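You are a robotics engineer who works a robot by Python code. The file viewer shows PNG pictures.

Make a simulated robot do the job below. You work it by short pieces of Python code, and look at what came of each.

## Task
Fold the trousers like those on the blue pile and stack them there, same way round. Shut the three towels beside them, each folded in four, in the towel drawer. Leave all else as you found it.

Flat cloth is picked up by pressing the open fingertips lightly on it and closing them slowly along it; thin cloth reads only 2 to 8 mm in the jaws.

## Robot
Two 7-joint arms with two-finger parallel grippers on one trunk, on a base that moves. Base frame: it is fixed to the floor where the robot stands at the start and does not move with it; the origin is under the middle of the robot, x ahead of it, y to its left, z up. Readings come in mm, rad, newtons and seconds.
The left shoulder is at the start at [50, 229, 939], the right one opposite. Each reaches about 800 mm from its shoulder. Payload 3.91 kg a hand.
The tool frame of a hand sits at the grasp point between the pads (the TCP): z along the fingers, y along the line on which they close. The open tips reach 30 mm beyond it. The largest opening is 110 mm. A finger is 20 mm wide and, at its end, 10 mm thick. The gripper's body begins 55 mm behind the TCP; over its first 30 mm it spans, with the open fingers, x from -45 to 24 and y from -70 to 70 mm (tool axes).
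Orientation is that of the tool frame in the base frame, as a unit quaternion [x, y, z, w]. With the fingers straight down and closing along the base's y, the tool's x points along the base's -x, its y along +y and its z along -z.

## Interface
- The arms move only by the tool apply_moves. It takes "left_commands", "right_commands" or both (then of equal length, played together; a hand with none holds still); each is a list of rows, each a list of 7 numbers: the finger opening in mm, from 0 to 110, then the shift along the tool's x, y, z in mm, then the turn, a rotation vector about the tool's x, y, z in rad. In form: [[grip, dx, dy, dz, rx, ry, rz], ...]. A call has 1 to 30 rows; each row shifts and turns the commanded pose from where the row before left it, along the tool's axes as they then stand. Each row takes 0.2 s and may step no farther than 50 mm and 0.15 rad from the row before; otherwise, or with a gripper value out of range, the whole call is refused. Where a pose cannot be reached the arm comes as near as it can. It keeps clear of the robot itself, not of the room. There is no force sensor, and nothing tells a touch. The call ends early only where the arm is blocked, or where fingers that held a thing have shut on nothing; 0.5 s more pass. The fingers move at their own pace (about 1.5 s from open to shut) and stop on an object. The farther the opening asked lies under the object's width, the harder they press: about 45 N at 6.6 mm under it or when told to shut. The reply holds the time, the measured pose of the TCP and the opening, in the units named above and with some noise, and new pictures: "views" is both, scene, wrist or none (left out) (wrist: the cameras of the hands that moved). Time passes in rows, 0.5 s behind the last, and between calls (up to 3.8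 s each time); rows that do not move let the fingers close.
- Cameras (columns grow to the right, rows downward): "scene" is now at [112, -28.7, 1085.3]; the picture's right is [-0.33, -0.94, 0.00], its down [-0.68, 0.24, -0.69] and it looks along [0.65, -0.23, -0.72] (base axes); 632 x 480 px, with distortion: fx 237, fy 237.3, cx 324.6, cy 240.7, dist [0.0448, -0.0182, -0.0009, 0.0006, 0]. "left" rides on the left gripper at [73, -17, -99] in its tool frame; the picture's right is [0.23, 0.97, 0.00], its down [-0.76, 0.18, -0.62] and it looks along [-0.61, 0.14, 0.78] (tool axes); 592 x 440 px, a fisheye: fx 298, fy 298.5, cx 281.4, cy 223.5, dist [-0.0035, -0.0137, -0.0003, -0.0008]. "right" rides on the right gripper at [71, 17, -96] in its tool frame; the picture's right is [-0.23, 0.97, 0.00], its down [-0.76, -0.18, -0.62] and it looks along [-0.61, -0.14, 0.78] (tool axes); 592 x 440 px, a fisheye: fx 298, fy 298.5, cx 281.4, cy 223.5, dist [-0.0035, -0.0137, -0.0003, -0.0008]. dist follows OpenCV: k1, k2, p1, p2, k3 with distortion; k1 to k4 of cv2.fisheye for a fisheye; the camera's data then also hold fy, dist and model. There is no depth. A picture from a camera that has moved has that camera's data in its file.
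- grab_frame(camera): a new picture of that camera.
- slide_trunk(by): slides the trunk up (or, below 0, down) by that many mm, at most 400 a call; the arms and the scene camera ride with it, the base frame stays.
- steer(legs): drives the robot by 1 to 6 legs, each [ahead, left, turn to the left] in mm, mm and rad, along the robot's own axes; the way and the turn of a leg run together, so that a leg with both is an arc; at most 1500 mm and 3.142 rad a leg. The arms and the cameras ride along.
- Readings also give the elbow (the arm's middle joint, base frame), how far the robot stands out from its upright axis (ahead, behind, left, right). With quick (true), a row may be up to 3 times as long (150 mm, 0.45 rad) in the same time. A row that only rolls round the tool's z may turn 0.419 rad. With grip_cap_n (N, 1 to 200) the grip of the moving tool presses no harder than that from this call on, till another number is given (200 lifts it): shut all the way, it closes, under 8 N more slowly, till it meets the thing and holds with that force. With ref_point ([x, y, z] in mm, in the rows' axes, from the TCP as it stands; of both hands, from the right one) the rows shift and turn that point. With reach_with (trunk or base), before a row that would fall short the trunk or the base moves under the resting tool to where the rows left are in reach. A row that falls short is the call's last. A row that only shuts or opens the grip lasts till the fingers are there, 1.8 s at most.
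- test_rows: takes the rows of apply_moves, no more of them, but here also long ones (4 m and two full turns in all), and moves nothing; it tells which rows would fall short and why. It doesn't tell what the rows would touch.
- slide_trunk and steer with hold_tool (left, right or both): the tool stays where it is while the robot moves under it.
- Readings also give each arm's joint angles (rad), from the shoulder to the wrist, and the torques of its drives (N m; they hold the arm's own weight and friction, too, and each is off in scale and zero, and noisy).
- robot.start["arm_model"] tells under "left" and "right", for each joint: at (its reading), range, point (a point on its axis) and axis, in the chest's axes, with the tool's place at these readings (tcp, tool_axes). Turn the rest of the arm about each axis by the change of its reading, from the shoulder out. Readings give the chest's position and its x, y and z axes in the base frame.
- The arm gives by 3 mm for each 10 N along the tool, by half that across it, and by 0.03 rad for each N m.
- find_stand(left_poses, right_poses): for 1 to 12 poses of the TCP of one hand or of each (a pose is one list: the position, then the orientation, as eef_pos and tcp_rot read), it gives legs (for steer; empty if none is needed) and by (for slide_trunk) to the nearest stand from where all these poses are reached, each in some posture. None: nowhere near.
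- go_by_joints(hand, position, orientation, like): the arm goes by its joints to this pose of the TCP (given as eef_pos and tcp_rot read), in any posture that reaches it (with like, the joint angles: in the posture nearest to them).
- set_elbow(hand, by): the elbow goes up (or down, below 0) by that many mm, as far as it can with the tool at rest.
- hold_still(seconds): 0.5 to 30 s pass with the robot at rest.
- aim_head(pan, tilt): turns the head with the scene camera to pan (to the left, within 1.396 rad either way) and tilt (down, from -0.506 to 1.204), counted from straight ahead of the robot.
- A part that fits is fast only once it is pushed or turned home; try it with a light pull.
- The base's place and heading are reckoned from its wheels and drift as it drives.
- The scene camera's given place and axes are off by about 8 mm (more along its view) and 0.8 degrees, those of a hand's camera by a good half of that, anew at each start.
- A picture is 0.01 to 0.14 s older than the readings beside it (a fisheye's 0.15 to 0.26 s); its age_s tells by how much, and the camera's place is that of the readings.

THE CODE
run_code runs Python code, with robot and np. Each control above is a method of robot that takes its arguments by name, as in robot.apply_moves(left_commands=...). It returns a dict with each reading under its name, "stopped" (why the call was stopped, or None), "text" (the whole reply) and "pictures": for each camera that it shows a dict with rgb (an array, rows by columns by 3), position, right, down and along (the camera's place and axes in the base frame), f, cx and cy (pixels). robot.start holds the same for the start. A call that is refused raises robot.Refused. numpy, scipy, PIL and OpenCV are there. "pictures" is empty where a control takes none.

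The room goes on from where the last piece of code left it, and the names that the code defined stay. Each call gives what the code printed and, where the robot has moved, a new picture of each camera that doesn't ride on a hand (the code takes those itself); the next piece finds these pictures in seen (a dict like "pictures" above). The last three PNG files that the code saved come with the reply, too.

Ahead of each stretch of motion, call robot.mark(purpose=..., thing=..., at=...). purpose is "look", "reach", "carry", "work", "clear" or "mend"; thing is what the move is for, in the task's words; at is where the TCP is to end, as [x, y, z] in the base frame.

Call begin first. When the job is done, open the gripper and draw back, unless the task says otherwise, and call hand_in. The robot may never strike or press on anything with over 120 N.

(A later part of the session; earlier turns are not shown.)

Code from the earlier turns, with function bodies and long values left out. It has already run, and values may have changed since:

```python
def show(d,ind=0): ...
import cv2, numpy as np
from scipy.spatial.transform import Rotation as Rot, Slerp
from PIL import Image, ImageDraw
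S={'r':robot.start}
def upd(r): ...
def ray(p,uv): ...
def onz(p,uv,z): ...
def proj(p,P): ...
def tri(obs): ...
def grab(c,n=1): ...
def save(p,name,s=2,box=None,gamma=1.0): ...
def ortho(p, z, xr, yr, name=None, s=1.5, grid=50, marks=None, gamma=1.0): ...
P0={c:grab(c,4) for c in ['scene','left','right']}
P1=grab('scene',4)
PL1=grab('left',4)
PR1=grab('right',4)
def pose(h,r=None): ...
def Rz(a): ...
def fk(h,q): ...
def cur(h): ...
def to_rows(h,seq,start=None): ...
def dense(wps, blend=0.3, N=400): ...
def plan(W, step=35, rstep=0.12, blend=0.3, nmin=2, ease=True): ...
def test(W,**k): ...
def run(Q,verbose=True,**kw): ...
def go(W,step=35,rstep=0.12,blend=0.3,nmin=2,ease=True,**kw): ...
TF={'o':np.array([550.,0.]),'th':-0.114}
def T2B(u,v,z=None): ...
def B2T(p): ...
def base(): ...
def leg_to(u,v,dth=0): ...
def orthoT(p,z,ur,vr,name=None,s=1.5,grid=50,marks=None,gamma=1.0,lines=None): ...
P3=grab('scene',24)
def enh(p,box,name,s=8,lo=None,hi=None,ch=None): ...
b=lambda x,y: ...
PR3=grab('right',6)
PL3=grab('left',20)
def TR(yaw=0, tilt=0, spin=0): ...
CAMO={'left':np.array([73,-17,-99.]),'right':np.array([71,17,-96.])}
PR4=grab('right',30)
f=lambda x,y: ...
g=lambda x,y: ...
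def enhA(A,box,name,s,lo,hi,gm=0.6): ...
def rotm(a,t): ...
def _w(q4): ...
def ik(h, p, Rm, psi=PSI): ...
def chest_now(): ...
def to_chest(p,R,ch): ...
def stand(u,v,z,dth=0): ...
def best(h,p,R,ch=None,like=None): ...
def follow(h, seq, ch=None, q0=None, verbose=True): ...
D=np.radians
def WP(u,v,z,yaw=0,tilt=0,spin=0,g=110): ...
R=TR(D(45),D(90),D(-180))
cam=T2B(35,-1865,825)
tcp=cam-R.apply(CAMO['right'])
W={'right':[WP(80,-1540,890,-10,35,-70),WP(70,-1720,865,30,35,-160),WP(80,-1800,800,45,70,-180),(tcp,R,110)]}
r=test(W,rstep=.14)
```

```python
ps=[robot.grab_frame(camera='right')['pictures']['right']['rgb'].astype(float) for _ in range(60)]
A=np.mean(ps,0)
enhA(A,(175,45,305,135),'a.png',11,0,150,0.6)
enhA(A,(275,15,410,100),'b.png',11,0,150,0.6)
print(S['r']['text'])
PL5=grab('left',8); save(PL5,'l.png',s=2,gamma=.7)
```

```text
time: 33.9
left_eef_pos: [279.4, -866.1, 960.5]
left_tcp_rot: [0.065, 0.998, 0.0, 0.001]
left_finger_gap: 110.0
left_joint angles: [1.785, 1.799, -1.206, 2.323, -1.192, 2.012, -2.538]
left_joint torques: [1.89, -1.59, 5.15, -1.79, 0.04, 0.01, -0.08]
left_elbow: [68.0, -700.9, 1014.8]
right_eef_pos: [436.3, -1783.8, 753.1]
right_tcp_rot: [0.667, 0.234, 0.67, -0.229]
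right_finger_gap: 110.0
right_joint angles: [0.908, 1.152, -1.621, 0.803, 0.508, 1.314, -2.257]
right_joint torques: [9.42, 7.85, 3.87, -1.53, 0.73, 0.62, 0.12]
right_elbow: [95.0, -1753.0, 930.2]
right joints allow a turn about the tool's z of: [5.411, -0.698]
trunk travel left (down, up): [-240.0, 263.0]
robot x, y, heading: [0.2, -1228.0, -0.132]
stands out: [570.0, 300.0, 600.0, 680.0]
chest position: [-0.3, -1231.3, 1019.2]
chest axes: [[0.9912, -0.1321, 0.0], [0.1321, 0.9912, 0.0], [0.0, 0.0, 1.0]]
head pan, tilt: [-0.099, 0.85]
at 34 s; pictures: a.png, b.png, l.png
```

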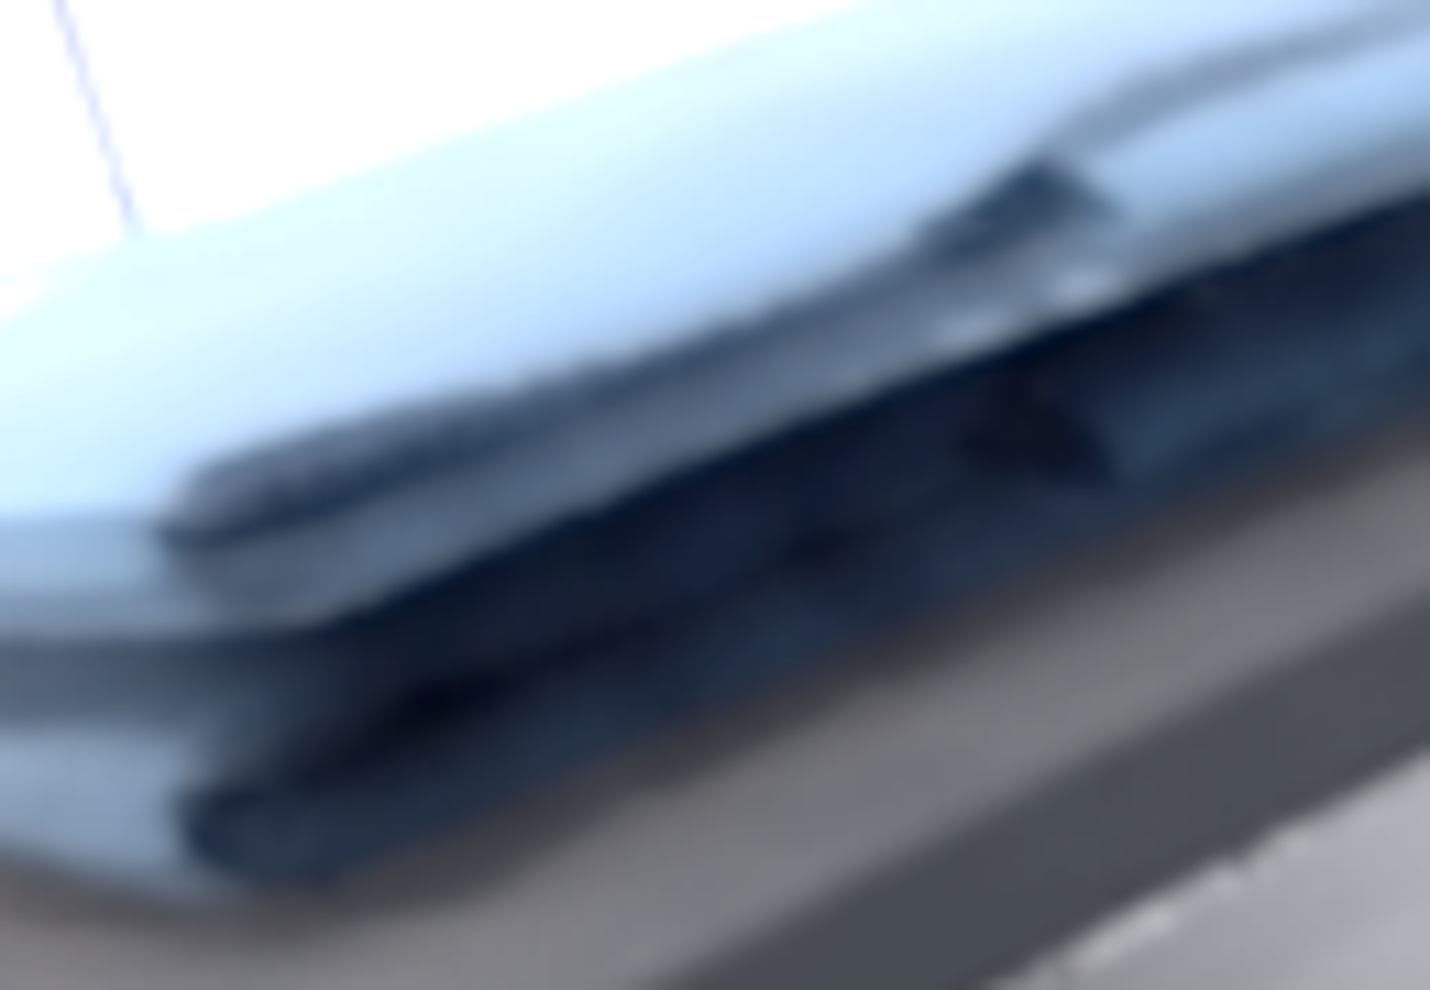

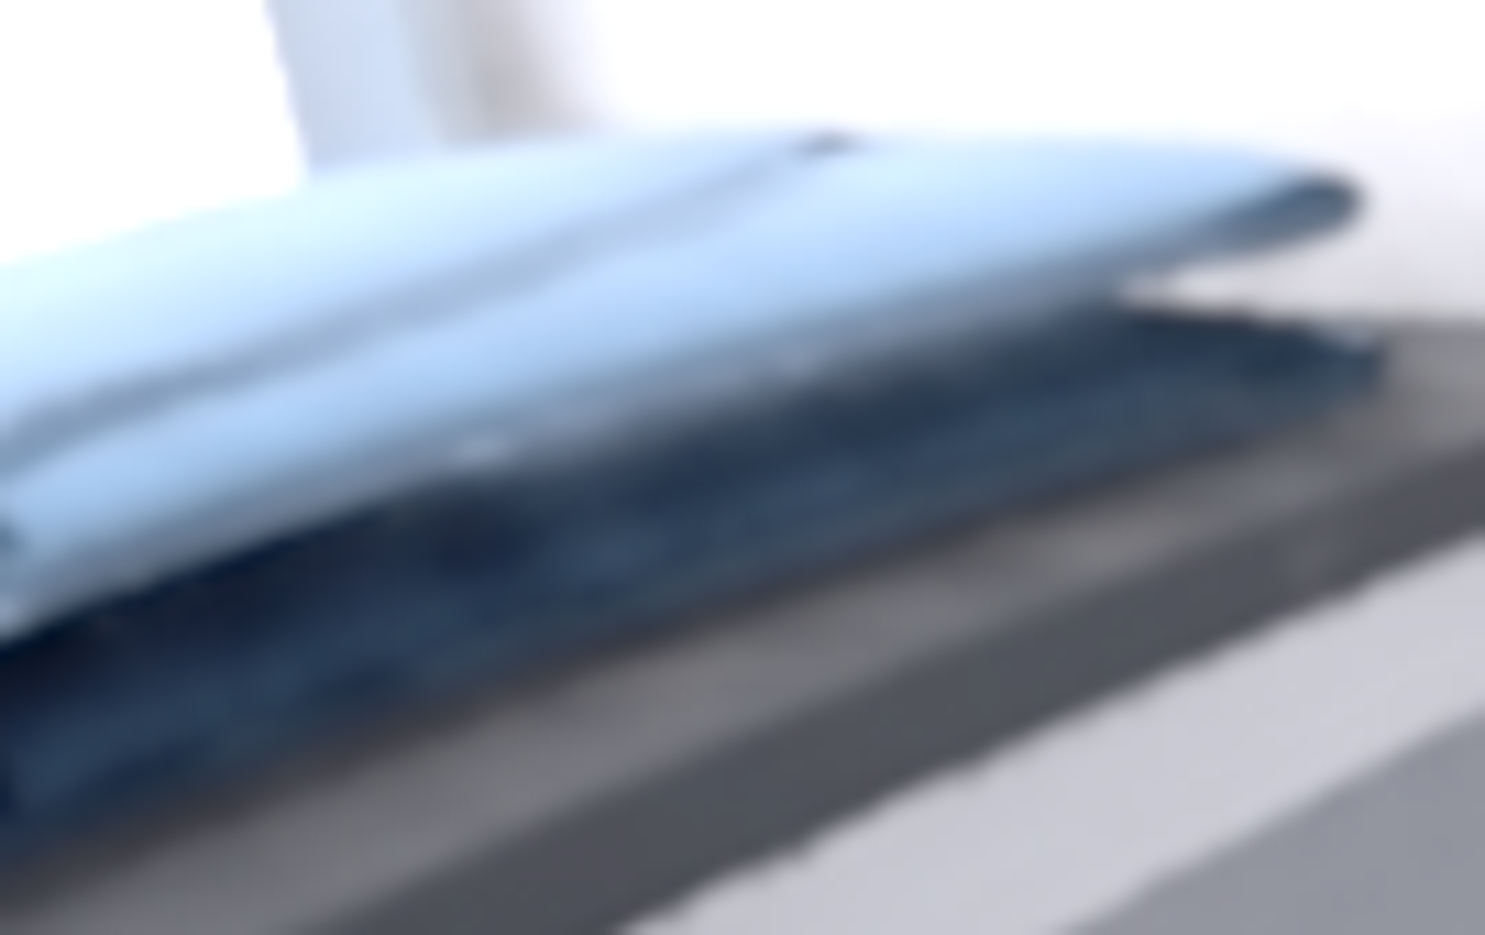

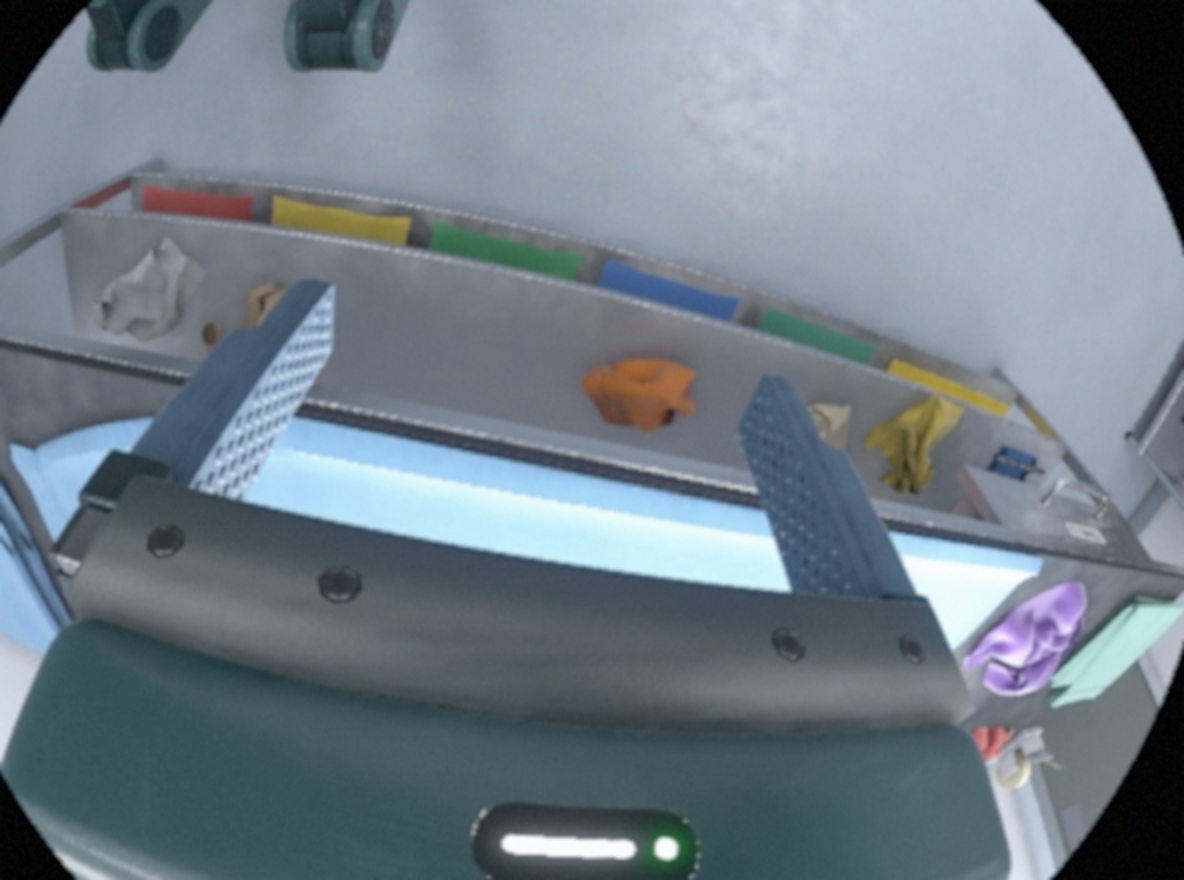

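```python
P5=grab('scene',12); PR5=grab('right',12); PL5=grab('left',12)
def montage(items,name,half=14,s=7,cols=7,gm=0.7):
    n=len(items); rows=(n+cols-1)//cols; sz=(2*half+1)*s
    im=Image.new('RGB',(cols*(sz+4),rows*(sz+4))); d=ImageDraw.Draw(im)
    for k,(p,uv,lab) in enumerate(items):
        M=np.array([[1/s,0,uv[0]-(sz-1)/2/s],[0,1/s,uv[1]-(sz-1)/2/s]])
        a=cv2.warpAffine(p['rgb'],M,(sz,sz),flags=cv2.INTER_CUBIC|cv2.WARP_INVERSE_MAP).astype(float)
        a=np.clip((a-a.min())/max(1,np.percentile(a,99)-a.min()),0,1)**gm*255
        x0=(k%cols)*(sz+4);y0=(k//cols)*(sz+4); im.paste(Image.fromarray(a.astype(np.uint8)),(x0,y0))
        c=sz//2
        for dx,dy in [(1,0),(-1,0),(0,1),(0,-1)]: d.line([(x0+c+dx*4,y0+c+dy*4),(x0+c+dx*14,y0+c+dy*14)],fill=(255,0,0))
        d.text((x0+2,y0+2),lab+' %.1f,%.1f'%tuple(uv),fill=(255,255,0))
    im.save(name)
def d1(p,uv,plane_v):
    d=ray(p,uv)[0]; o=np.array(p['position']); a=B2T(o); b=B2T(o+d); t=(plane_v-a[1])/(b[1]-a[1]); return a+t*(b-a)
print('hem end',d1(PR5,(273,63),-1668),'near fold',d1(PR5,(191,93),-1668),'far fold',d1(PR5,(398,33),-1680))
X,e=tri([(PL5,(340/2,68/2)),(PR5,(203/2.5,790/2.5))]); print('knee',B2T(X)-np.r_[B2T(base()[:2]),0],e)
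X,e=tri([(PL5,(130/2,68/2)),(PR5,(203/2.5,790/2.5))]); print('knee',B2T(X)-np.r_[B2T(base()[:2]),0],e)
VW={'P3':P3,'P5':P5,'PR3':PR3,'PR4':PR4,'PR5':PR5,'PL3':PL3}
OB={'tNR':{'P3':(453,302),'P5':(497,252),'PR3':(317.5,219),'PR5':(58,250)},
    'tFR':{'P3':(395,182),'P5':(409,131),'PR5':(436,46)},
    'wN':{'P3':(327,279),'P5':(327.5,227),'PR3':(518,236),'PL3':(6.5,223)},
    'wF':{'P3':(316,198),'P5':(313.5,144.5),'PR4':(436,111.5)},
    'pNR':{'P3':(428.5,256),'P5':(459,197),'PR4':(96,182),'PR5':(191,92)},
    'pNL':{'P3':(344,259),'P5':(350,202),'PR4':(318,90),'PR5':(127,98)},
    'hem':{'PL3':(521,281),'PR5':(55,143)}}
montage([(VW[k],uv,n+' '+k) for n,o in OB.items() for k,uv in o.items()],'a.png')
```

```text
hem end [  210.1595215  -1668.           791.29454274] near fold [  127.88036077 -1668.           793.0465589 ] far fold [  443.48740749 -1680.           790.36103084]
knee [224.77170215 127.26866628 361.92813091] [array([0.1, 0.5]), array([-0.3,  0.3])]
knee [244.25652283 -73.43781413 491.2437858 ] [array([ 3.3, 16.2]), array([-13.8,  12.3])]
at 34 s; pictures: a.png
```

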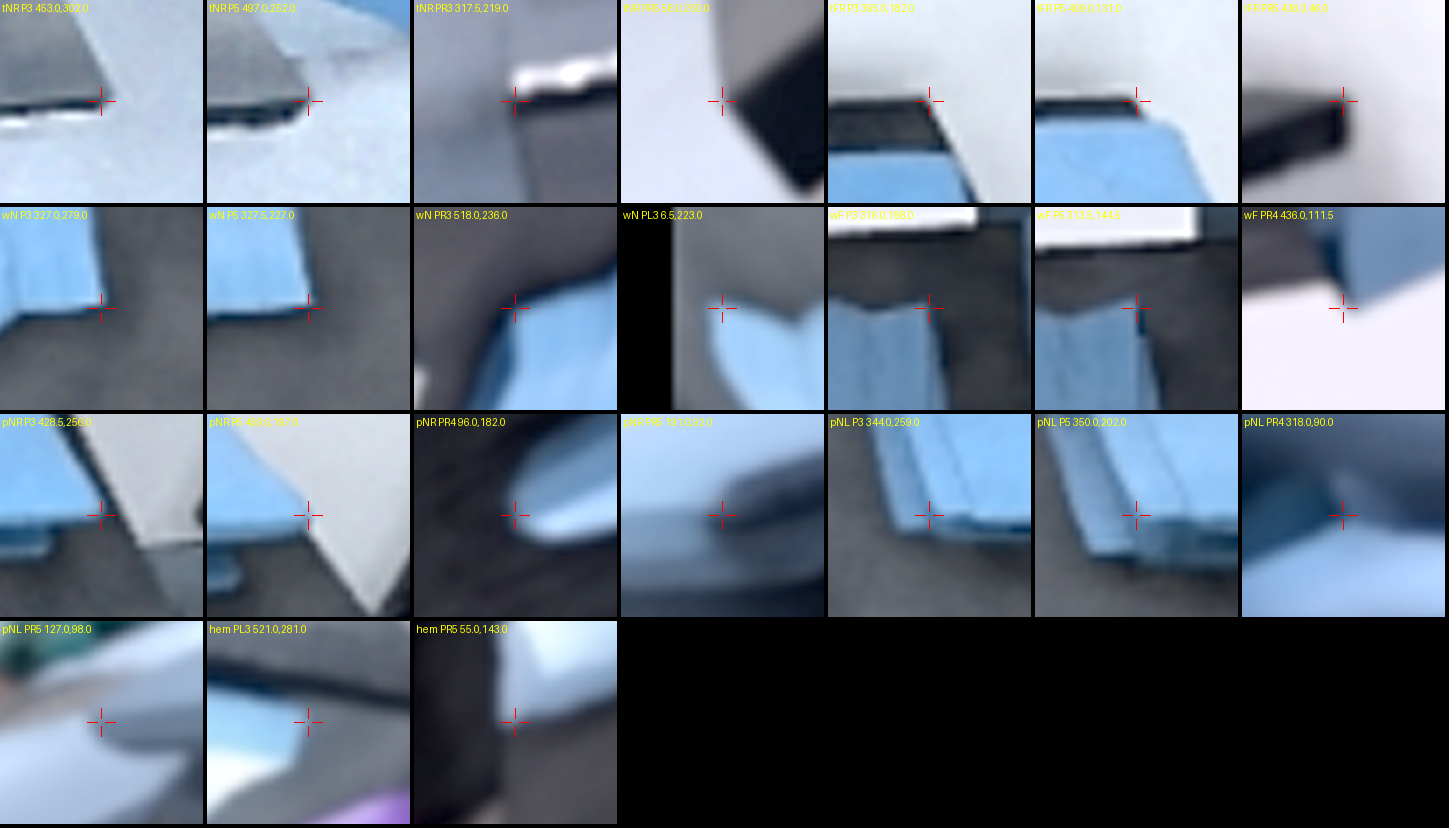

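```python
def toolpts(h,pts,r=None):
    p,R=pose(h,r); return p+R.apply(np.array(pts,float))
tips=[(10,55,30),(-10,55,30),(10,-55,30),(-10,-55,30)]
it=[]
for t in tips: it.append((PR5,proj(PR5,toolpts('right',[t]))[0],'R%d,%d'%t[:2]))
for t in tips: it.append((PL5,proj(PL5,toolpts('left',[t]))[0],'L%d,%d'%t[:2]))
for t in tips: it.append((P5,proj(P5,toolpts('right',[t]))[0],'S%d,%d'%t[:2]))
montage(it,'a.png',half=16,s=9,cols=4)
```

```text
at 34 s; pictures: a.png
```

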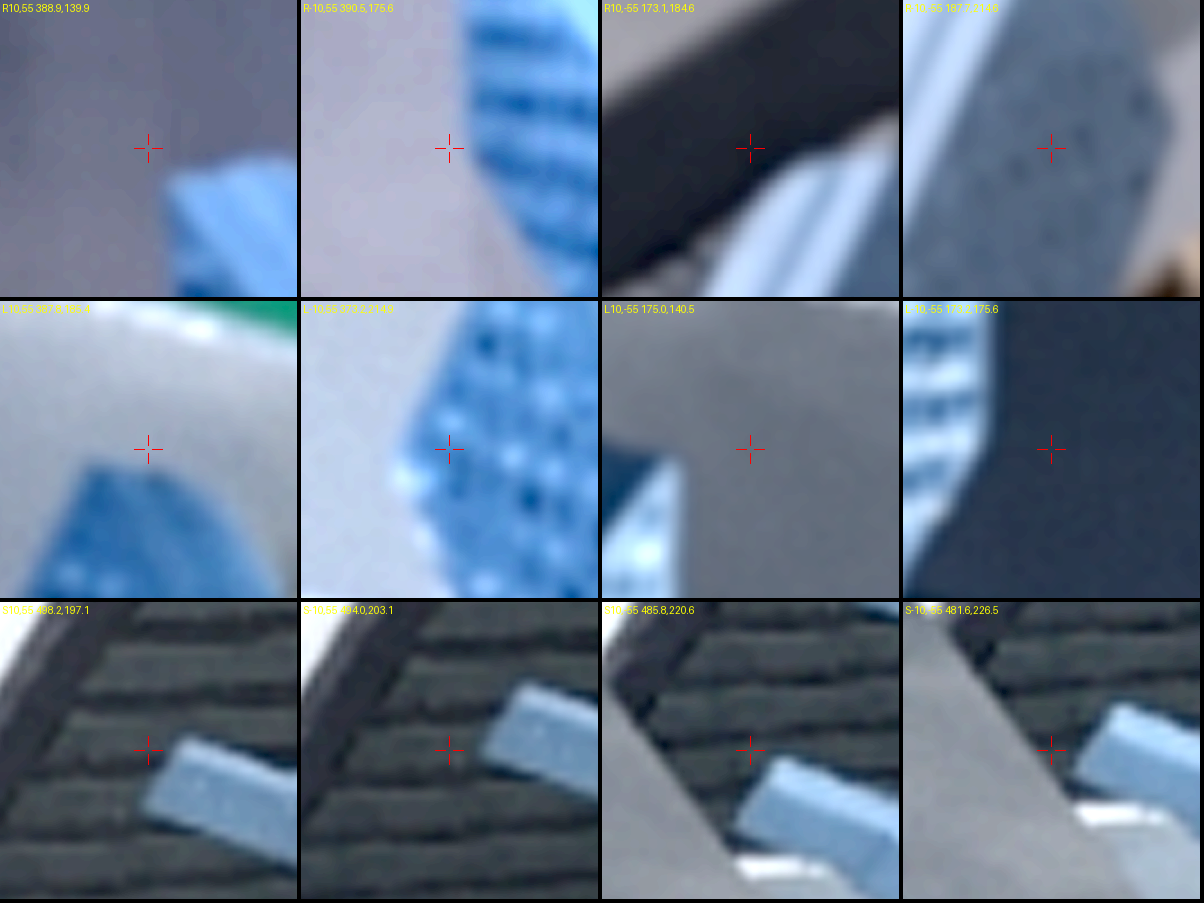

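```python
from scipy.optimize import least_squares
def corr(p,c):
    q=dict(p); Rm=np.array([p['right'],p['down'],p['along']]).T
    q['position']=np.array(p['position'])+Rm@c[:3]; R2=Rm@Rot.from_rotvec(c[3:]).as_matrix()
    q['right'],q['down'],q['along']=R2.T; return q
OB={'tNR':{'P3':(454.6,301.2),'P5':(497,252.2),'PR3':(317.3,220),'PR5':(59.3,250.2)},
    'tFR':{'P3':(394.6,181.6),'P5':(408.8,130.7),'PR5':(436.3,45.7)},
    'wN':{'P3':(327.2,279),'P5':(327.7,227),'PR3':(517.7,236),'PL3':(4.6,222.5)},
    'wF':{'P3':(315.7,197.5),'P5':(313.3,143),'PR4':(437.7,112)},
    'pNR':{'P3':(428.7,256),'P5':(459,197),'PR4':(95,182.5),'PR5':(189.5,92.5)},
    'hem':{'PL3':(520,279.5),'PR5':(52.7,143.5)}}
CAMOF=lambda k:'scene' if k[1] not in 'RL' else ('right' if k[1]=='R' else 'left')
FIX=[('right',PR5,toolpts('right',tips),np.array([(390.8,143.7),(393.1,176.9),(189,185),(201.5,211.7)]),1.5),
     ('left',PL5,toolpts('left',tips),np.array([(381,187.1),(366.6,217.8),(167.2,141.2),(166.4,174.6)]),1.5),
     ('scene',P5,toolpts('right',[(10,55,30),(-10,55,30),(10,-65,30),(-10,-65,30)]),np.array([(501.5,196.6),(497.8,203.4),(488.2,222.6),(484.4,229)]),1.5)]
# start pictures
VW.update({'P0':P0['scene'],'PL0':P0['left'],'PR0':P0['right'],'P1':P1,'PL1':PL1,'PR1':PR1})
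OB.update({'tNL':{'P0':(92,227),'P1':(49,417),'PR1':(557.5,121),'PL1':(372,155)},
 'hem0':{'P0':(399.5,185),'P1':(304.5,275),'PR0':(237.5,247.5),'PR1':(263,117),'PL1':(74,67)},
 'hemI':{'P1':(276,242),'PR1':(278,218),'PL1':(69.5,152.5)},
 'gFL':{'P1':(53,306),'PR1':(528.5,236),'PL1':(311,266)},
 'gFR':{'P0':(255,149),'P1':(180,275),'PL1':(193,202.5)},
 'gNL':{'P0':(98,201),'P1':(47,389.5),'PR1':(560,144),'PL1':(361,177)}})
montage([(VW[k],uv,n+' '+k) for n,o in list(OB.items())[6:] for k,uv in o.items()],'a.png')
```

```text
at 34 s; pictures: a.png
```

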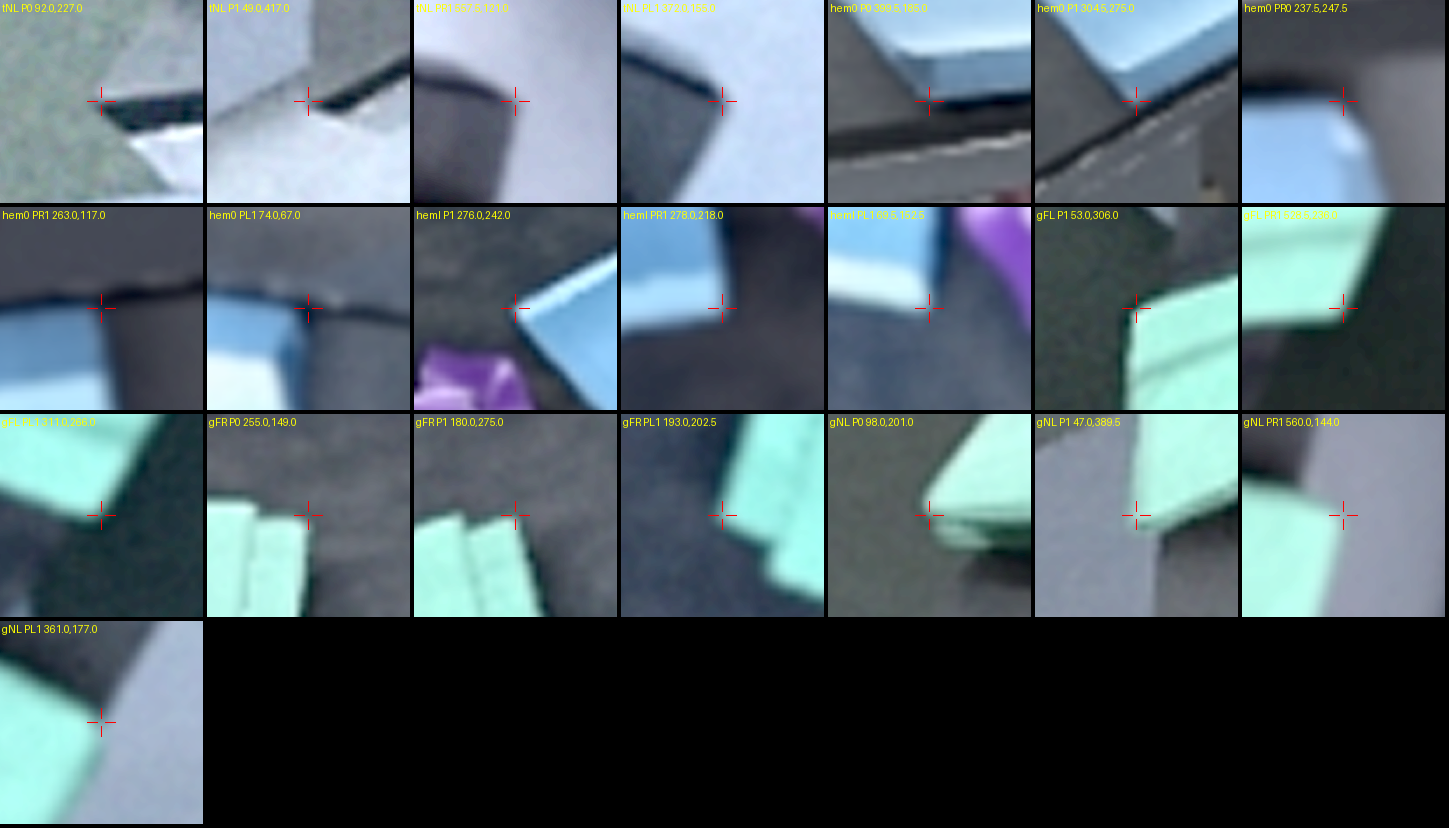

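```python
OB['tNL']={'P0':(91.6,226.8),'P1':(49.3,417),'PR1':(557.8,121),'PL1':(372.5,155)}
OB['hem0']={'P0':(399,185),'P1':(304.5,275.2),'PR0':(238.5,247),'PR1':(262.7,117),'PL1':(73.5,68)}
OB['hemI']={'P1':(275.6,242.7),'PR1':(279,219),'PL1':(69.5,153)}
OB['gFL']={'P1':(52.5,306),'PR1':(528.5,238),'PL1':(310.5,267)}
OB['gFR']={'P0':(255,149.3),'P1':(180.3,275),'PL1':(192,202.7)}
OB['gNL']={'P0':(97.2,200.5),'P1':(46.3,391),'PR1':(560,143.3),'PL1':(361.7,177)}
names=list(OB); CI={'scene':0,'left':1,'right':2}
X0=np.array([tri([(VW[k],np.array(uv)) for k,uv in OB[n].items()])[0] for n in names])
def res(x,pr=False):
    C=x[:18].reshape(3,6); X=x[18:].reshape(-1,3); r=[]
    for i,n in enumerate(names):
        for k,uv in OB[n].items():
            e=proj(corr(VW[k],C[CI[CAMOF(k)]]),X[i])[0]-uv
            dist=np.linalg.norm(X[i]-VW[k]['position'])
            sg=0.7 if CAMOF(k)=='scene' else np.hypot(1.2,2.5*298/dist)
            r+=list(e/sg)
            if pr: print(n,k,np.round(e,1),end='; ')
        if pr: print(np.round(B2T(X[i]),1))
    for c,p,P,uv,sg in FIX:
        e=proj(corr(p,C[CI[c]]),P)-uv; r+=list(e.ravel()/sg)
        if pr: print(c,np.round(e,1).tolist())
    r+=list(C[0]/np.array([6,6,9,.01,.01,.01])); r+=list(C[1]/np.array([4,4,5,.006,.006,.006])); r+=list(C[2]/np.array([4,4,5,.006,.006,.006]))
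    zz=[X[names.index(n)][2] for n in ['tNR','tFR','tNL']]; r+=[zz[0]-zz[1],zz[0]-zz[2]]
    return np.array(r)
sol=least_squares(res,np.r_[np.zeros(18),X0.ravel()],x_scale='jac')
res(sol.x,True); CAL={c:sol.x[:18].reshape(3,6)[i] for c,i in CI.items()}; print(CAL)
_grab=grab
def grab(c,n=4):
    p=_grab(c,n); q=corr(p,CAL[c]); q['raw']=p; return q
```

```text
tNR P3 [-0.2  0.5]; tNR P5 [ 0.1 -0.5]; tNR PR3 [2.1 5. ]; tNR PR5 [-5.7  5.2]; [  -16.5 -1689.5   761.9]
tFR P3 [0.3 0.2]; tFR P5 [-0.4 -0.2]; tFR PR5 [0.3 2.4]; [  557.9 -1702.8   762.3]
wN P3 [ 0.1 -0.2]; wN P5 [-0.  -0.1]; wN PR3 [ 0.3 -0.6]; wN PL3 [ 0.2 -0.3]; [   94.3 -1347.2   766. ]
wF P3 [-0.   0.1]; wF P5 [ 0.2 -0.2]; wF PR4 [ 0.6 -0.4]; [  459.4 -1345.3   787.3]
pNR P3 [-0.2 -0.7]; pNR P5 [0.1 0.4]; pNR PR4 [-0.  2.]; pNR PR5 [0.  2.8]; [  122.3 -1662.1   798.2]
hem PL3 [ 0.2 -4.6]; hem PR5 [ 1.8 -6.4]; [  11.9 -325.   754.5]
tNL P0 [-0.   0.1]; tNL P1 [ 0.2 -0. ]; tNL PR1 [-1.5 -0.4]; tNL PL1 [1.4 1.4]; [  4.2 288.1 762.1]
hem0 P0 [0.6 0.2]; hem0 P1 [-0.6  1. ]; hem0 PR0 [1.2 5.5]; hem0 PR1 [-0.9  1.2]; hem0 PL1 [ 0.1 -0.2]; [  -1.5 -350.   770.6]
hemI P1 [-0.2 -0.1]; hemI PR1 [-0.6  0.3]; hemI PL1 [ 0.2 -0.7]; [ 194.8 -348.1  774.7]
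gFL P1 [-0.1 -0.3]; gFL PR1 [-0.6 -1.3]; gFL PL1 [0.4 0.1]; [306.5 277.5 797.3]
gFR P0 [ 0.3 -0.1]; gFR P1 [-0.   0.1]; gFR PL1 [0.8 0.2]; [226.  -29.3 785.8]
gNL P0 [-0.3 -0.2]; gNL P1 [0.5 0.1]; gNL PR1 [-1.6 -0.3]; gNL PL1 [1.2 1.3]; [ 45.4 275.6 793.3]
right [[0.2, -1.9], [-0.2, -1.8], [-0.4, 0.2], [0.5, 2.1]]
left [[0.1, 0.4], [-0.3, -0.7], [0.2, -0.5], [-0.8, 1.3]]
scene [[0.1, 0.4], [-0.5, -0.3], [-0.2, 0.4], [-0.8, 0.0]]
{'scene': array([ 1.23950830e+00,  2.86453734e+00,  5.83379149e+00,  6.61216052e-03,
       -6.36068094e-03,  5.03636961e-05]), 'left': array([ 2.34978347,  0.01126424,  0.81924822,  0.00525297,  0.01156187,
       -0.00909393]), 'right': array([-4.49339382e+00,  3.33890302e+00, -9.85071174e+00,  1.26903793e-02,
       -6.43287229e-03,  1.02163216e-02])}
at 34 s; pictures: none, as the robot has not moved
```

```python
ZT=762.
def set_frame(p_old_uv,p_new_uv,dth):
    b=T2B(*p_old_uv); TF['th']+=dth; th=TF['th']
    TF['o']=b-p_new_uv[0]*np.array([np.cos(th),np.sin(th)])-p_new_uv[1]*np.array([-np.sin(th),np.cos(th)])
TF0={'o':TF['o'].copy(),'th':TF['th']}
set_frame((-15.5,-1689.5),(0,-1690),-0.021)
print(TF,B2T(base()[:2]),base()[2]-TF['th'])
orthoT(corr(P3,CAL['scene']),ZT,(-60,640),(-1750,-250),'o.png',s=1.0,grid=100)
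orthoT(P5,ZT,(-60,640),(-1750,-250),'o2.png',s=1.0,grid=100) if False else None
orthoT(corr(P5,CAL['scene']),ZT,(-60,640),(-1750,-250),'o2.png',s=1.0,grid=100)
```

```text
{'o': array([569.87214267,  -2.14708853]), 'th': -0.135} [ -399.50095992 -1291.37163269] 0.0030000000000000027
at 34 s; pictures: o.png, o2.png
```

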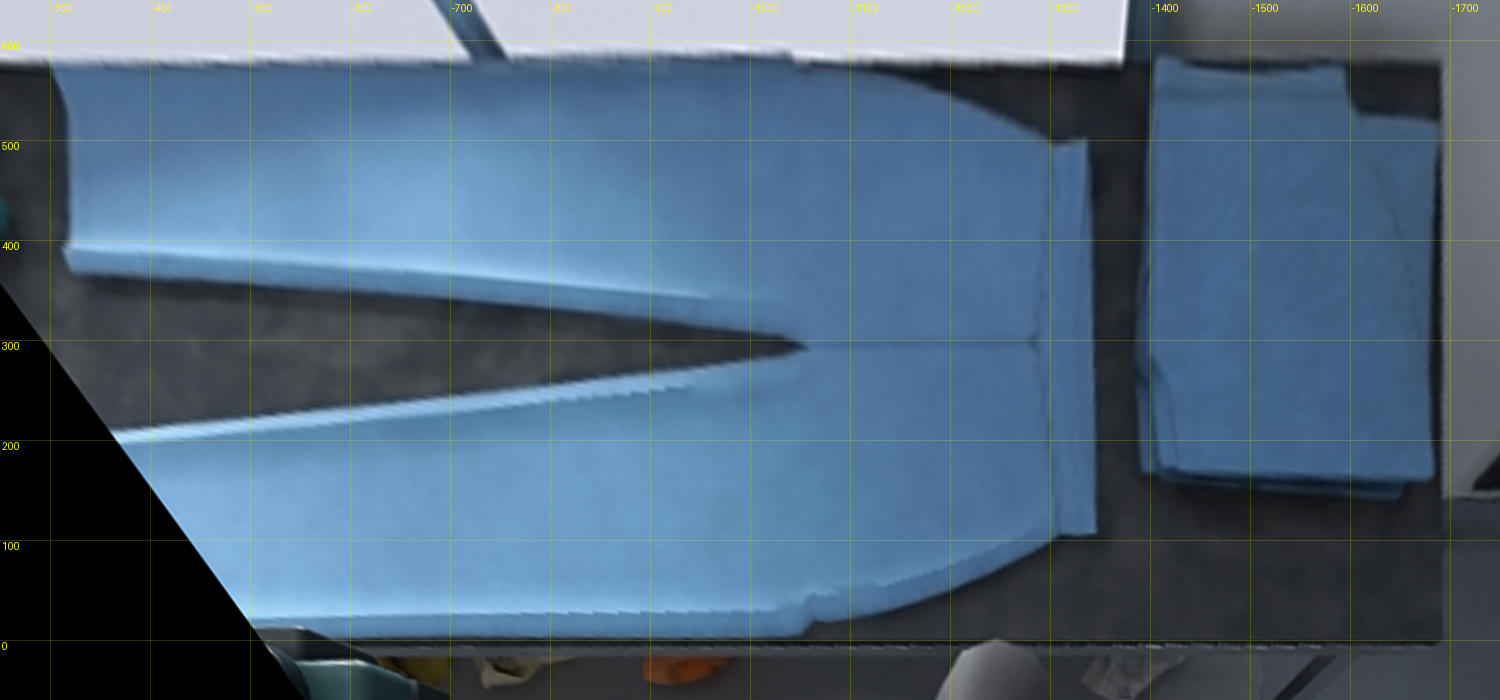

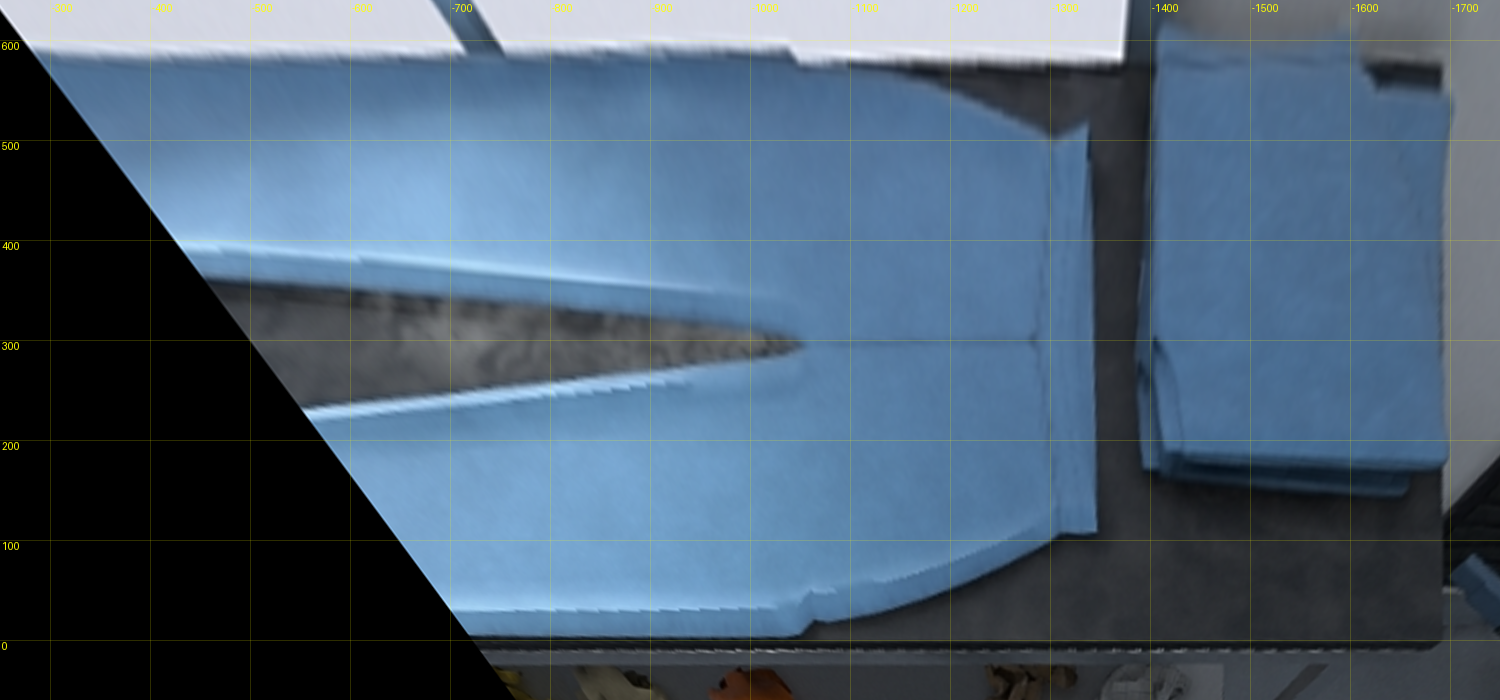

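```python
bu,bv=B2T(base()[:2])
W={'right':[WP(20,-1830,830,35,60,-180),WP(-150,-1790,900,10,15,-170),WP(bu+90,bv-480,880,0,0,-150)],
   'left':[WP(-200,bv+420,940,0,0,50),WP(-260,bv+450,905,0,0,100),WP(bu+90,bv+480,880,0,0,150)]}
Q=plan(W,step=40,rstep=.14)
for h in W: follow(h,Q[h],q0=S['r'][h+'_joint angles'])
r=test(W,step=40,rstep=.14)
if 'every row is in reach' in r['text']:
    robot.mark(purpose='clear',thing='blue pile',at=list(W['right'][-1][0]))
    r=run(Q); print(r['text'])
    a=grab('left');b=grab('right'); save(a,'l.png',gamma=.7); save(b,'r.png',gamma=.7)
```

```text
right margin 0.03 first [ 0.62  1.2  -1.11  0.9   0.21  1.21 -2.13] last [ 1.85  2.53 -1.41  2.41 -1.48  1.96 -0.64]
left margin 0.05 first [ 1.27  1.91 -0.8   2.33 -1.15  1.85 -2.55] last [ 1.84  2.52 -1.41  2.39 -1.49  1.94 -0.66]
20 rows: every row is in reach
right pos [   25.2 -1717.3   881.3] err [ 0.4 -1.6  1.3] rot err 0.006 gap 110.0 q [1.606, 2.562, -1.358, 2.402, -1.414, 1.751, -0.67]
left pos [ 153.5 -764.7  880.1] err [-0.5 -0.2  0.1] rot err 0.006 gap 110.0 q [1.555, 2.567, -1.358, 2.389, -1.414, 1.696, -0.691]
time: 38.2
left_eef_pos: [153.5, -764.7, 880.1]
left_tcp_rot: [0.947, -0.322, 0.002, -0.002]
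left_finger_gap: 110.0
left_joint angles: [1.555, 2.567, -1.358, 2.389, -1.414, 1.696, -0.691]
left_joint torques: [-5.36, 1.25, 5.71, -0.33, -0.07, -0.05, -0.1]
left_elbow: [-143.1, -795.1, 1028.0]
right_eef_pos: [25.2, -1717.3, 881.3]
right_tcp_rot: [0.981, 0.193, 0.0, -0.003]
right_finger_gap: 110.0
right_joint angles: [1.606, 2.562, -1.358, 2.402, -1.414, 1.751, -0.67]
right_joint torques: [-5.52, -0.46, 4.46, -1.12, 0.01, 0.0, 0.11]
right_elbow: [-251.8, -1617.1, 1015.0]
left joints allow a turn about the tool's z of: [2.269, -3.665]
right joints allow a turn about the tool's z of: [3.665, -2.269]
trunk travel left (down, up): [-240.0, 263.0]
robot x, y, heading: [0.2, -1228.1, -0.132]
stands out: [300.0, 300.0, 550.0, 550.0]
chest position: [-0.6, -1231.4, 1019.9]
chest axes: [[0.9912, -0.132, 0.0001], [0.132, 0.9912, 0.0001], [-0.0001, -0.0001, 1.0]]
head pan, tilt: [-0.099, 0.85]
at 38 s; pictures: scene, l.png, r.png
```

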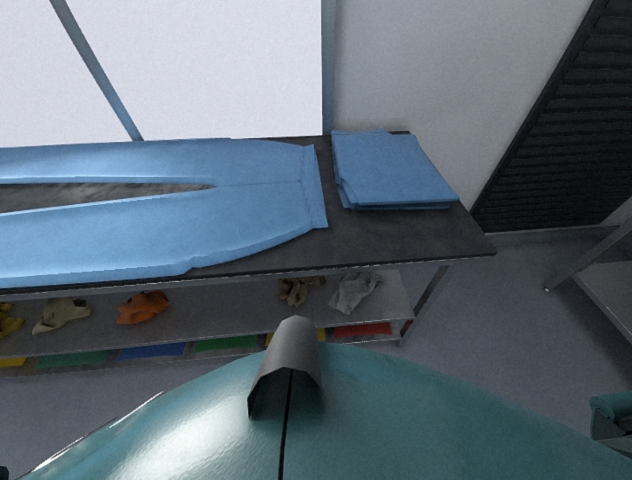

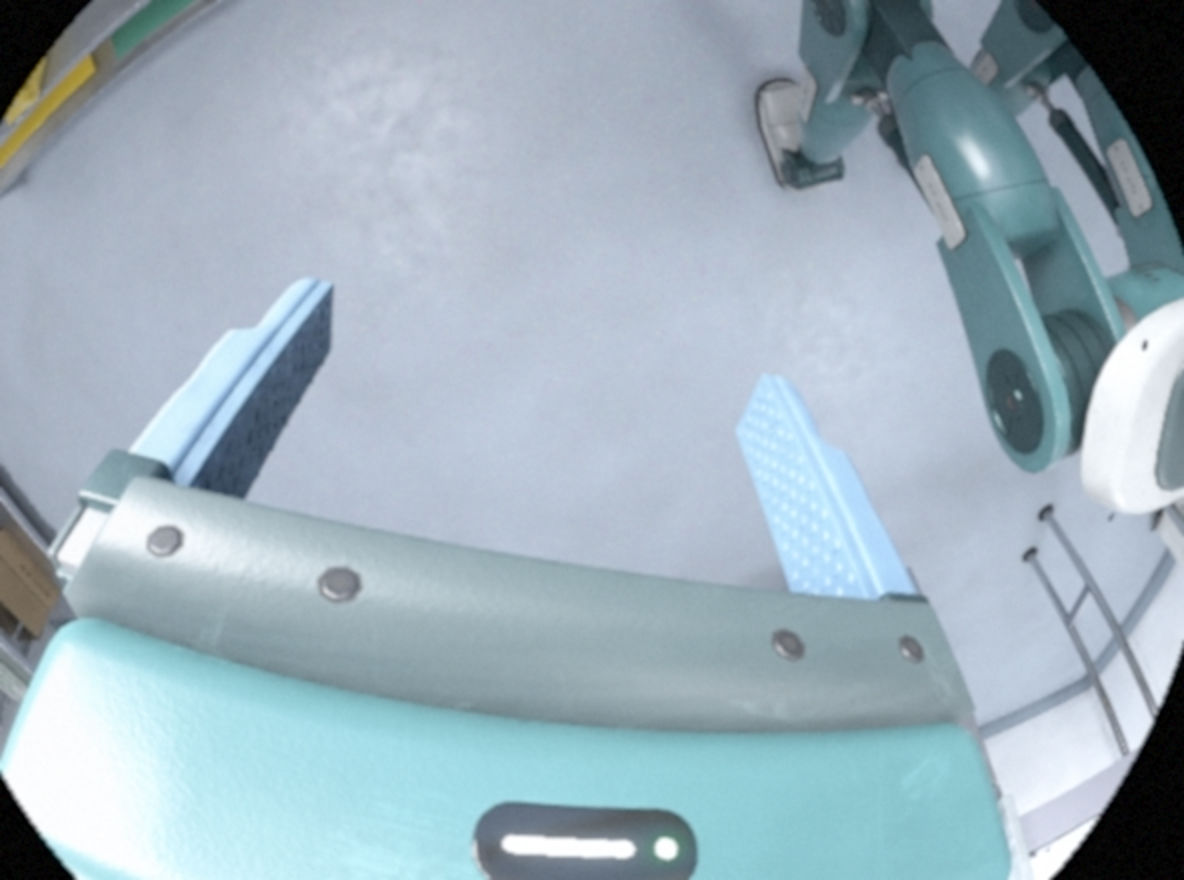

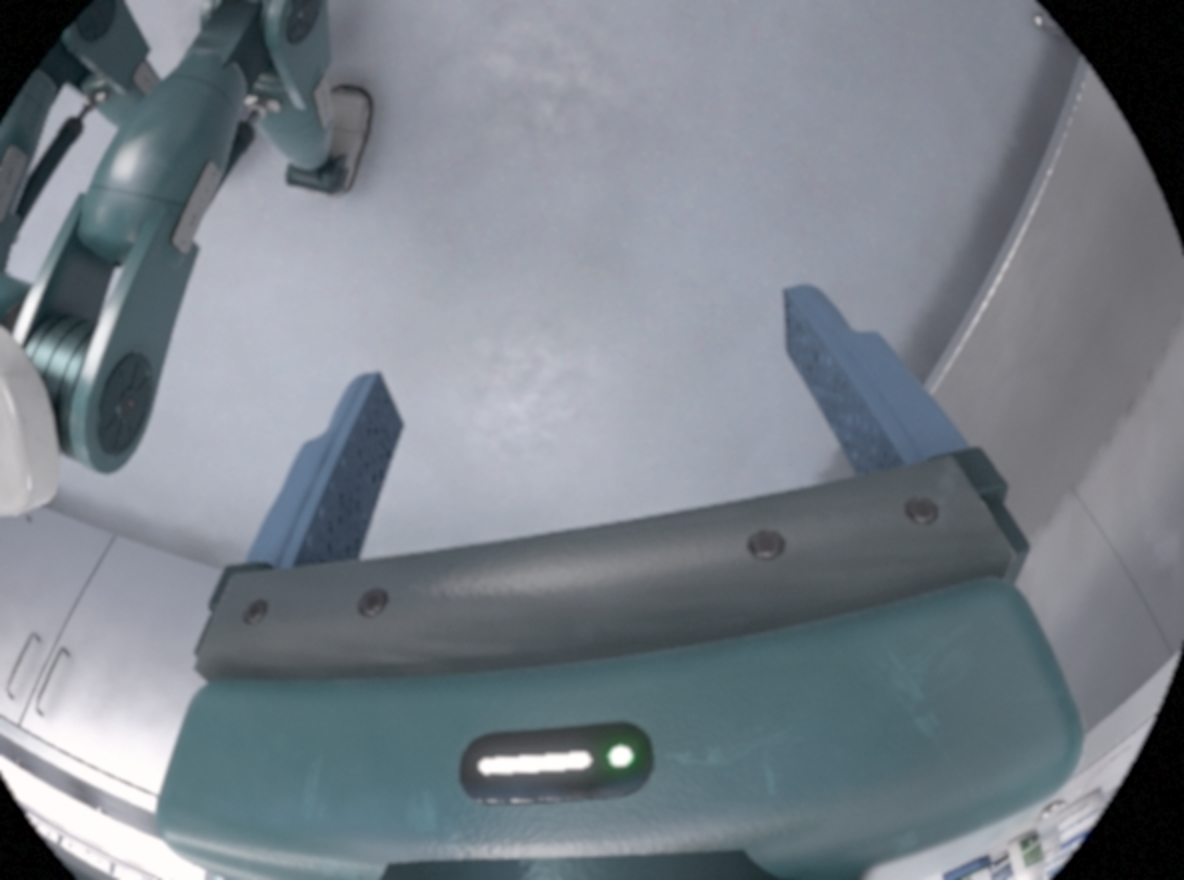

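```python
robot.mark(purpose='reach',thing='trousers',at=list(T2B(292,-1335,790)))
t0=S['r']['time']
r=upd(robot.steer(legs=[leg_to(-320,-830)])); print(r['time']-t0,r['stopped'],B2T(base()[:2]),base()[2]-TF['th'])
r=upd(robot.slide_trunk(by=100))
r=upd(robot.aim_head(pan=0,tilt=0.75))
P6=grab('scene',8)
orthoT(P6,ZT,(-60,640),(-1500,-100),'o.png',s=1.1,grid=100)
```

```text
4.399999999999999 None [-323.71331967 -842.58801714] -0.0010000000000000009
at 45 s; pictures: scene, o.png
```

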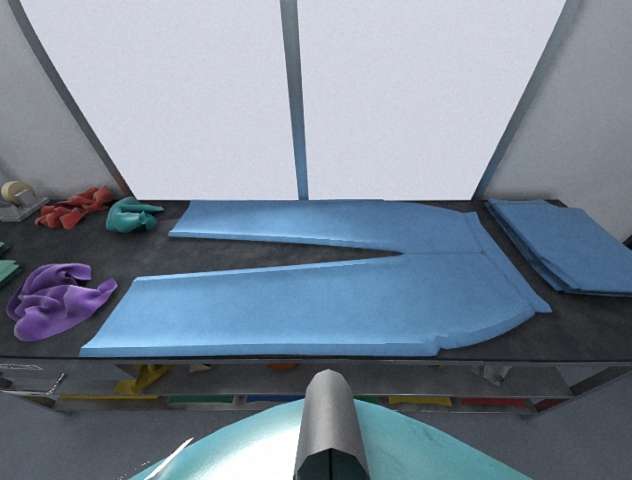

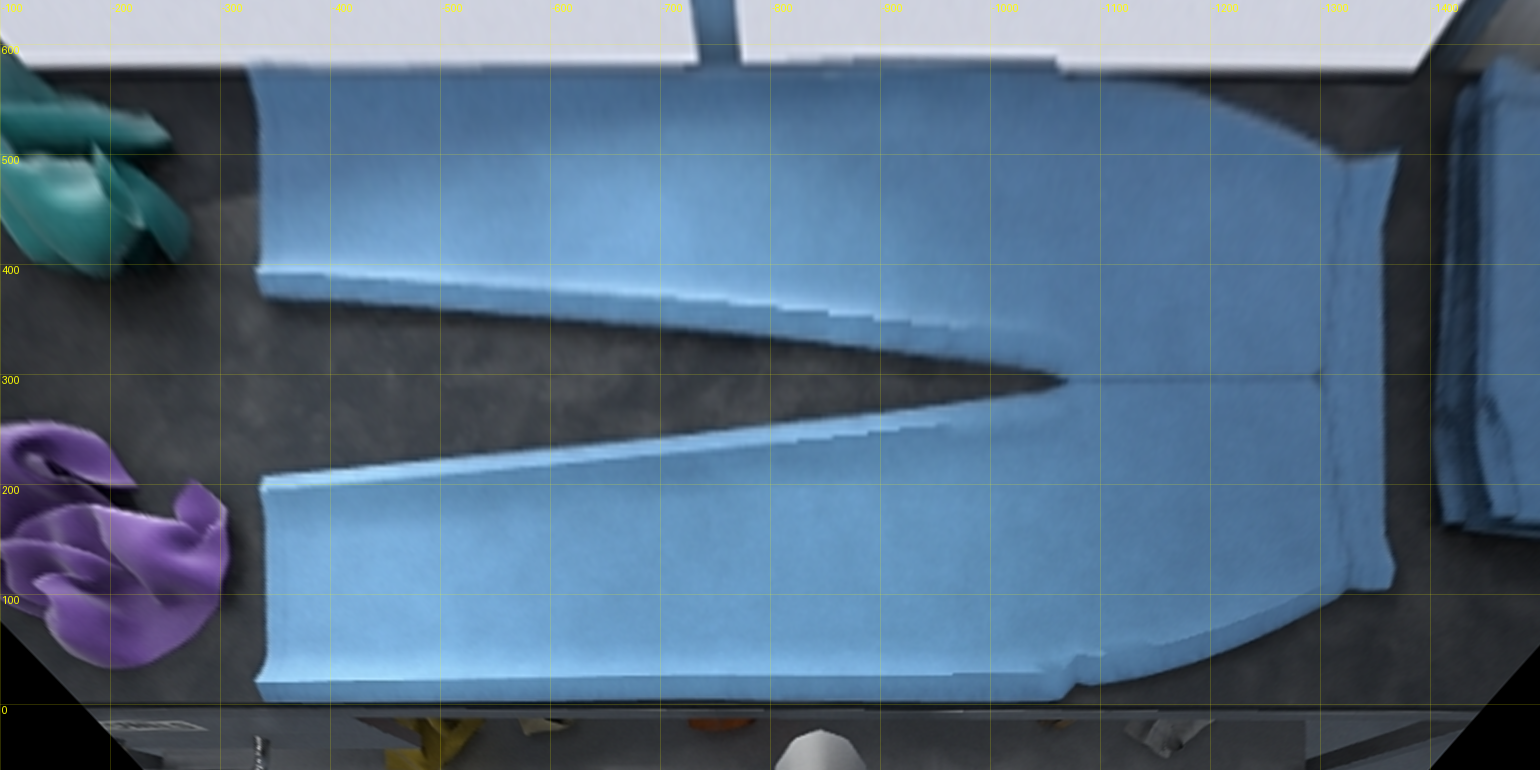

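```python
def TIP(u,v,z,yaw=0,tilt=0,spin=0,g=110):
    R=TR(D(yaw),D(tilt),D(spin)); xz=R.apply([1,0,0])[2]
    off=np.array([-10*np.clip(xz/0.1,-1,1),0,30.])
    return (T2B(u,v,z)-R.apply(off),R,g)
def tipT(h):
    p,R=pose(h); xz=R.apply([1,0,0])[2]
    return B2T(p+R.apply([-10*np.clip(xz/0.1,-1,1),0,30.]))
def jac(h,q):
    p0=fk(h,q)[0]; return np.array([(fk(h,np.array(q)+1e-4*np.eye(7)[i])[0]-p0)/1e-4 for i in range(7)]).T/1000
def force(h,r0,r=None):
    r=r or S['r']; J=jac(h,r[h+'_joint angles']); dt=np.array(r[h+'_joint torques'])-np.array(r0[h+'_joint torques'])
    w=1/np.array([.4,.4,.25,.25,.08,.08,.08]); A=np.vstack([J.T*w[:,None],np.eye(3)/15])
    F=np.linalg.lstsq(A,np.r_[-dt*w,0,0,0],rcond=None)[0]
    return np.round(F,1)   # outside force on the hand, chest axes
def trygo(W,mark=None,**k):
    kk={a:k[a] for a in k if a in('step','rstep','blend','nmin','ease')}
    r=test(W,**kk)
    if 'every row is in reach' in r['text']:
        if mark: robot.mark(purpose=mark[0],thing=mark[1],at=[float(x) for x in W[mark[2] if len(mark)>2 else next(iter(W))][-1][0]])
        return go(W,**k)
    print('NOT MOVED'); return None
W={'left':[TIP(50,-375,900,0,15,170,80),TIP(330,-358,860,0,35,180,56),TIP(392,-358,800,0,35,180,56)],
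   'right':[WP(0,-1300,910,-60,8,-130,90),WP(180,-1330,890,-90,20,-170,70),TIP(240,-1345,840,-90,25,-180,64)]}
Q=plan(W)
for h in W: follow(h,Q[h],q0=S['r'][h+'_joint angles'])
print(best('left',*TIP(392,-386,762,0,35,180)[:2]))
r=trygo(W,('reach','trousers: far hem corner and waist'),step=40)
def hv(h,name,n=6,s=2,gm=.8,marks=None):
    p=grab(h,n); im=Image.fromarray((255*(p['rgb']/255.)**gm).astype(np.uint8)); im=im.resize((int(im.width*s),int(im.height*s)),Image.BICUBIC)
    d=ImageDraw.Draw(im)
    for m in marks or []:
        x,y=(proj(p,T2B(*m))[0]+.5)*s; d.ellipse([x-4,y-4,x+4,y+4],outline=(255,0,0))
    im.save(name); return p
if r: PL=hv('left','l.png',marks=[(370,-342,764),(392,-330,762),(392,-386,764)]); PR=hv('right','r.png',marks=[(292,-1358,764),(292,-1345,764)])
```

```text
left row 22 out of reach
right margin 0.08 first [ 1.8   2.48 -1.43  2.4  -1.48  1.9  -0.56] last [ 1.55  0.84 -1.82  1.02 -1.87  1.43  1.81]
out of reach
21 rows: left hand would fall short: row 21 (row 21: the arm is stretched; short by 6.0 mm and 0.0 rad; the last pose is in reach with the trunk moved by -50.0 mm; with reach_with the robot looks for a place from which the rows are in reach)
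NOT MOVED
at 45 s; pictures: scene
```

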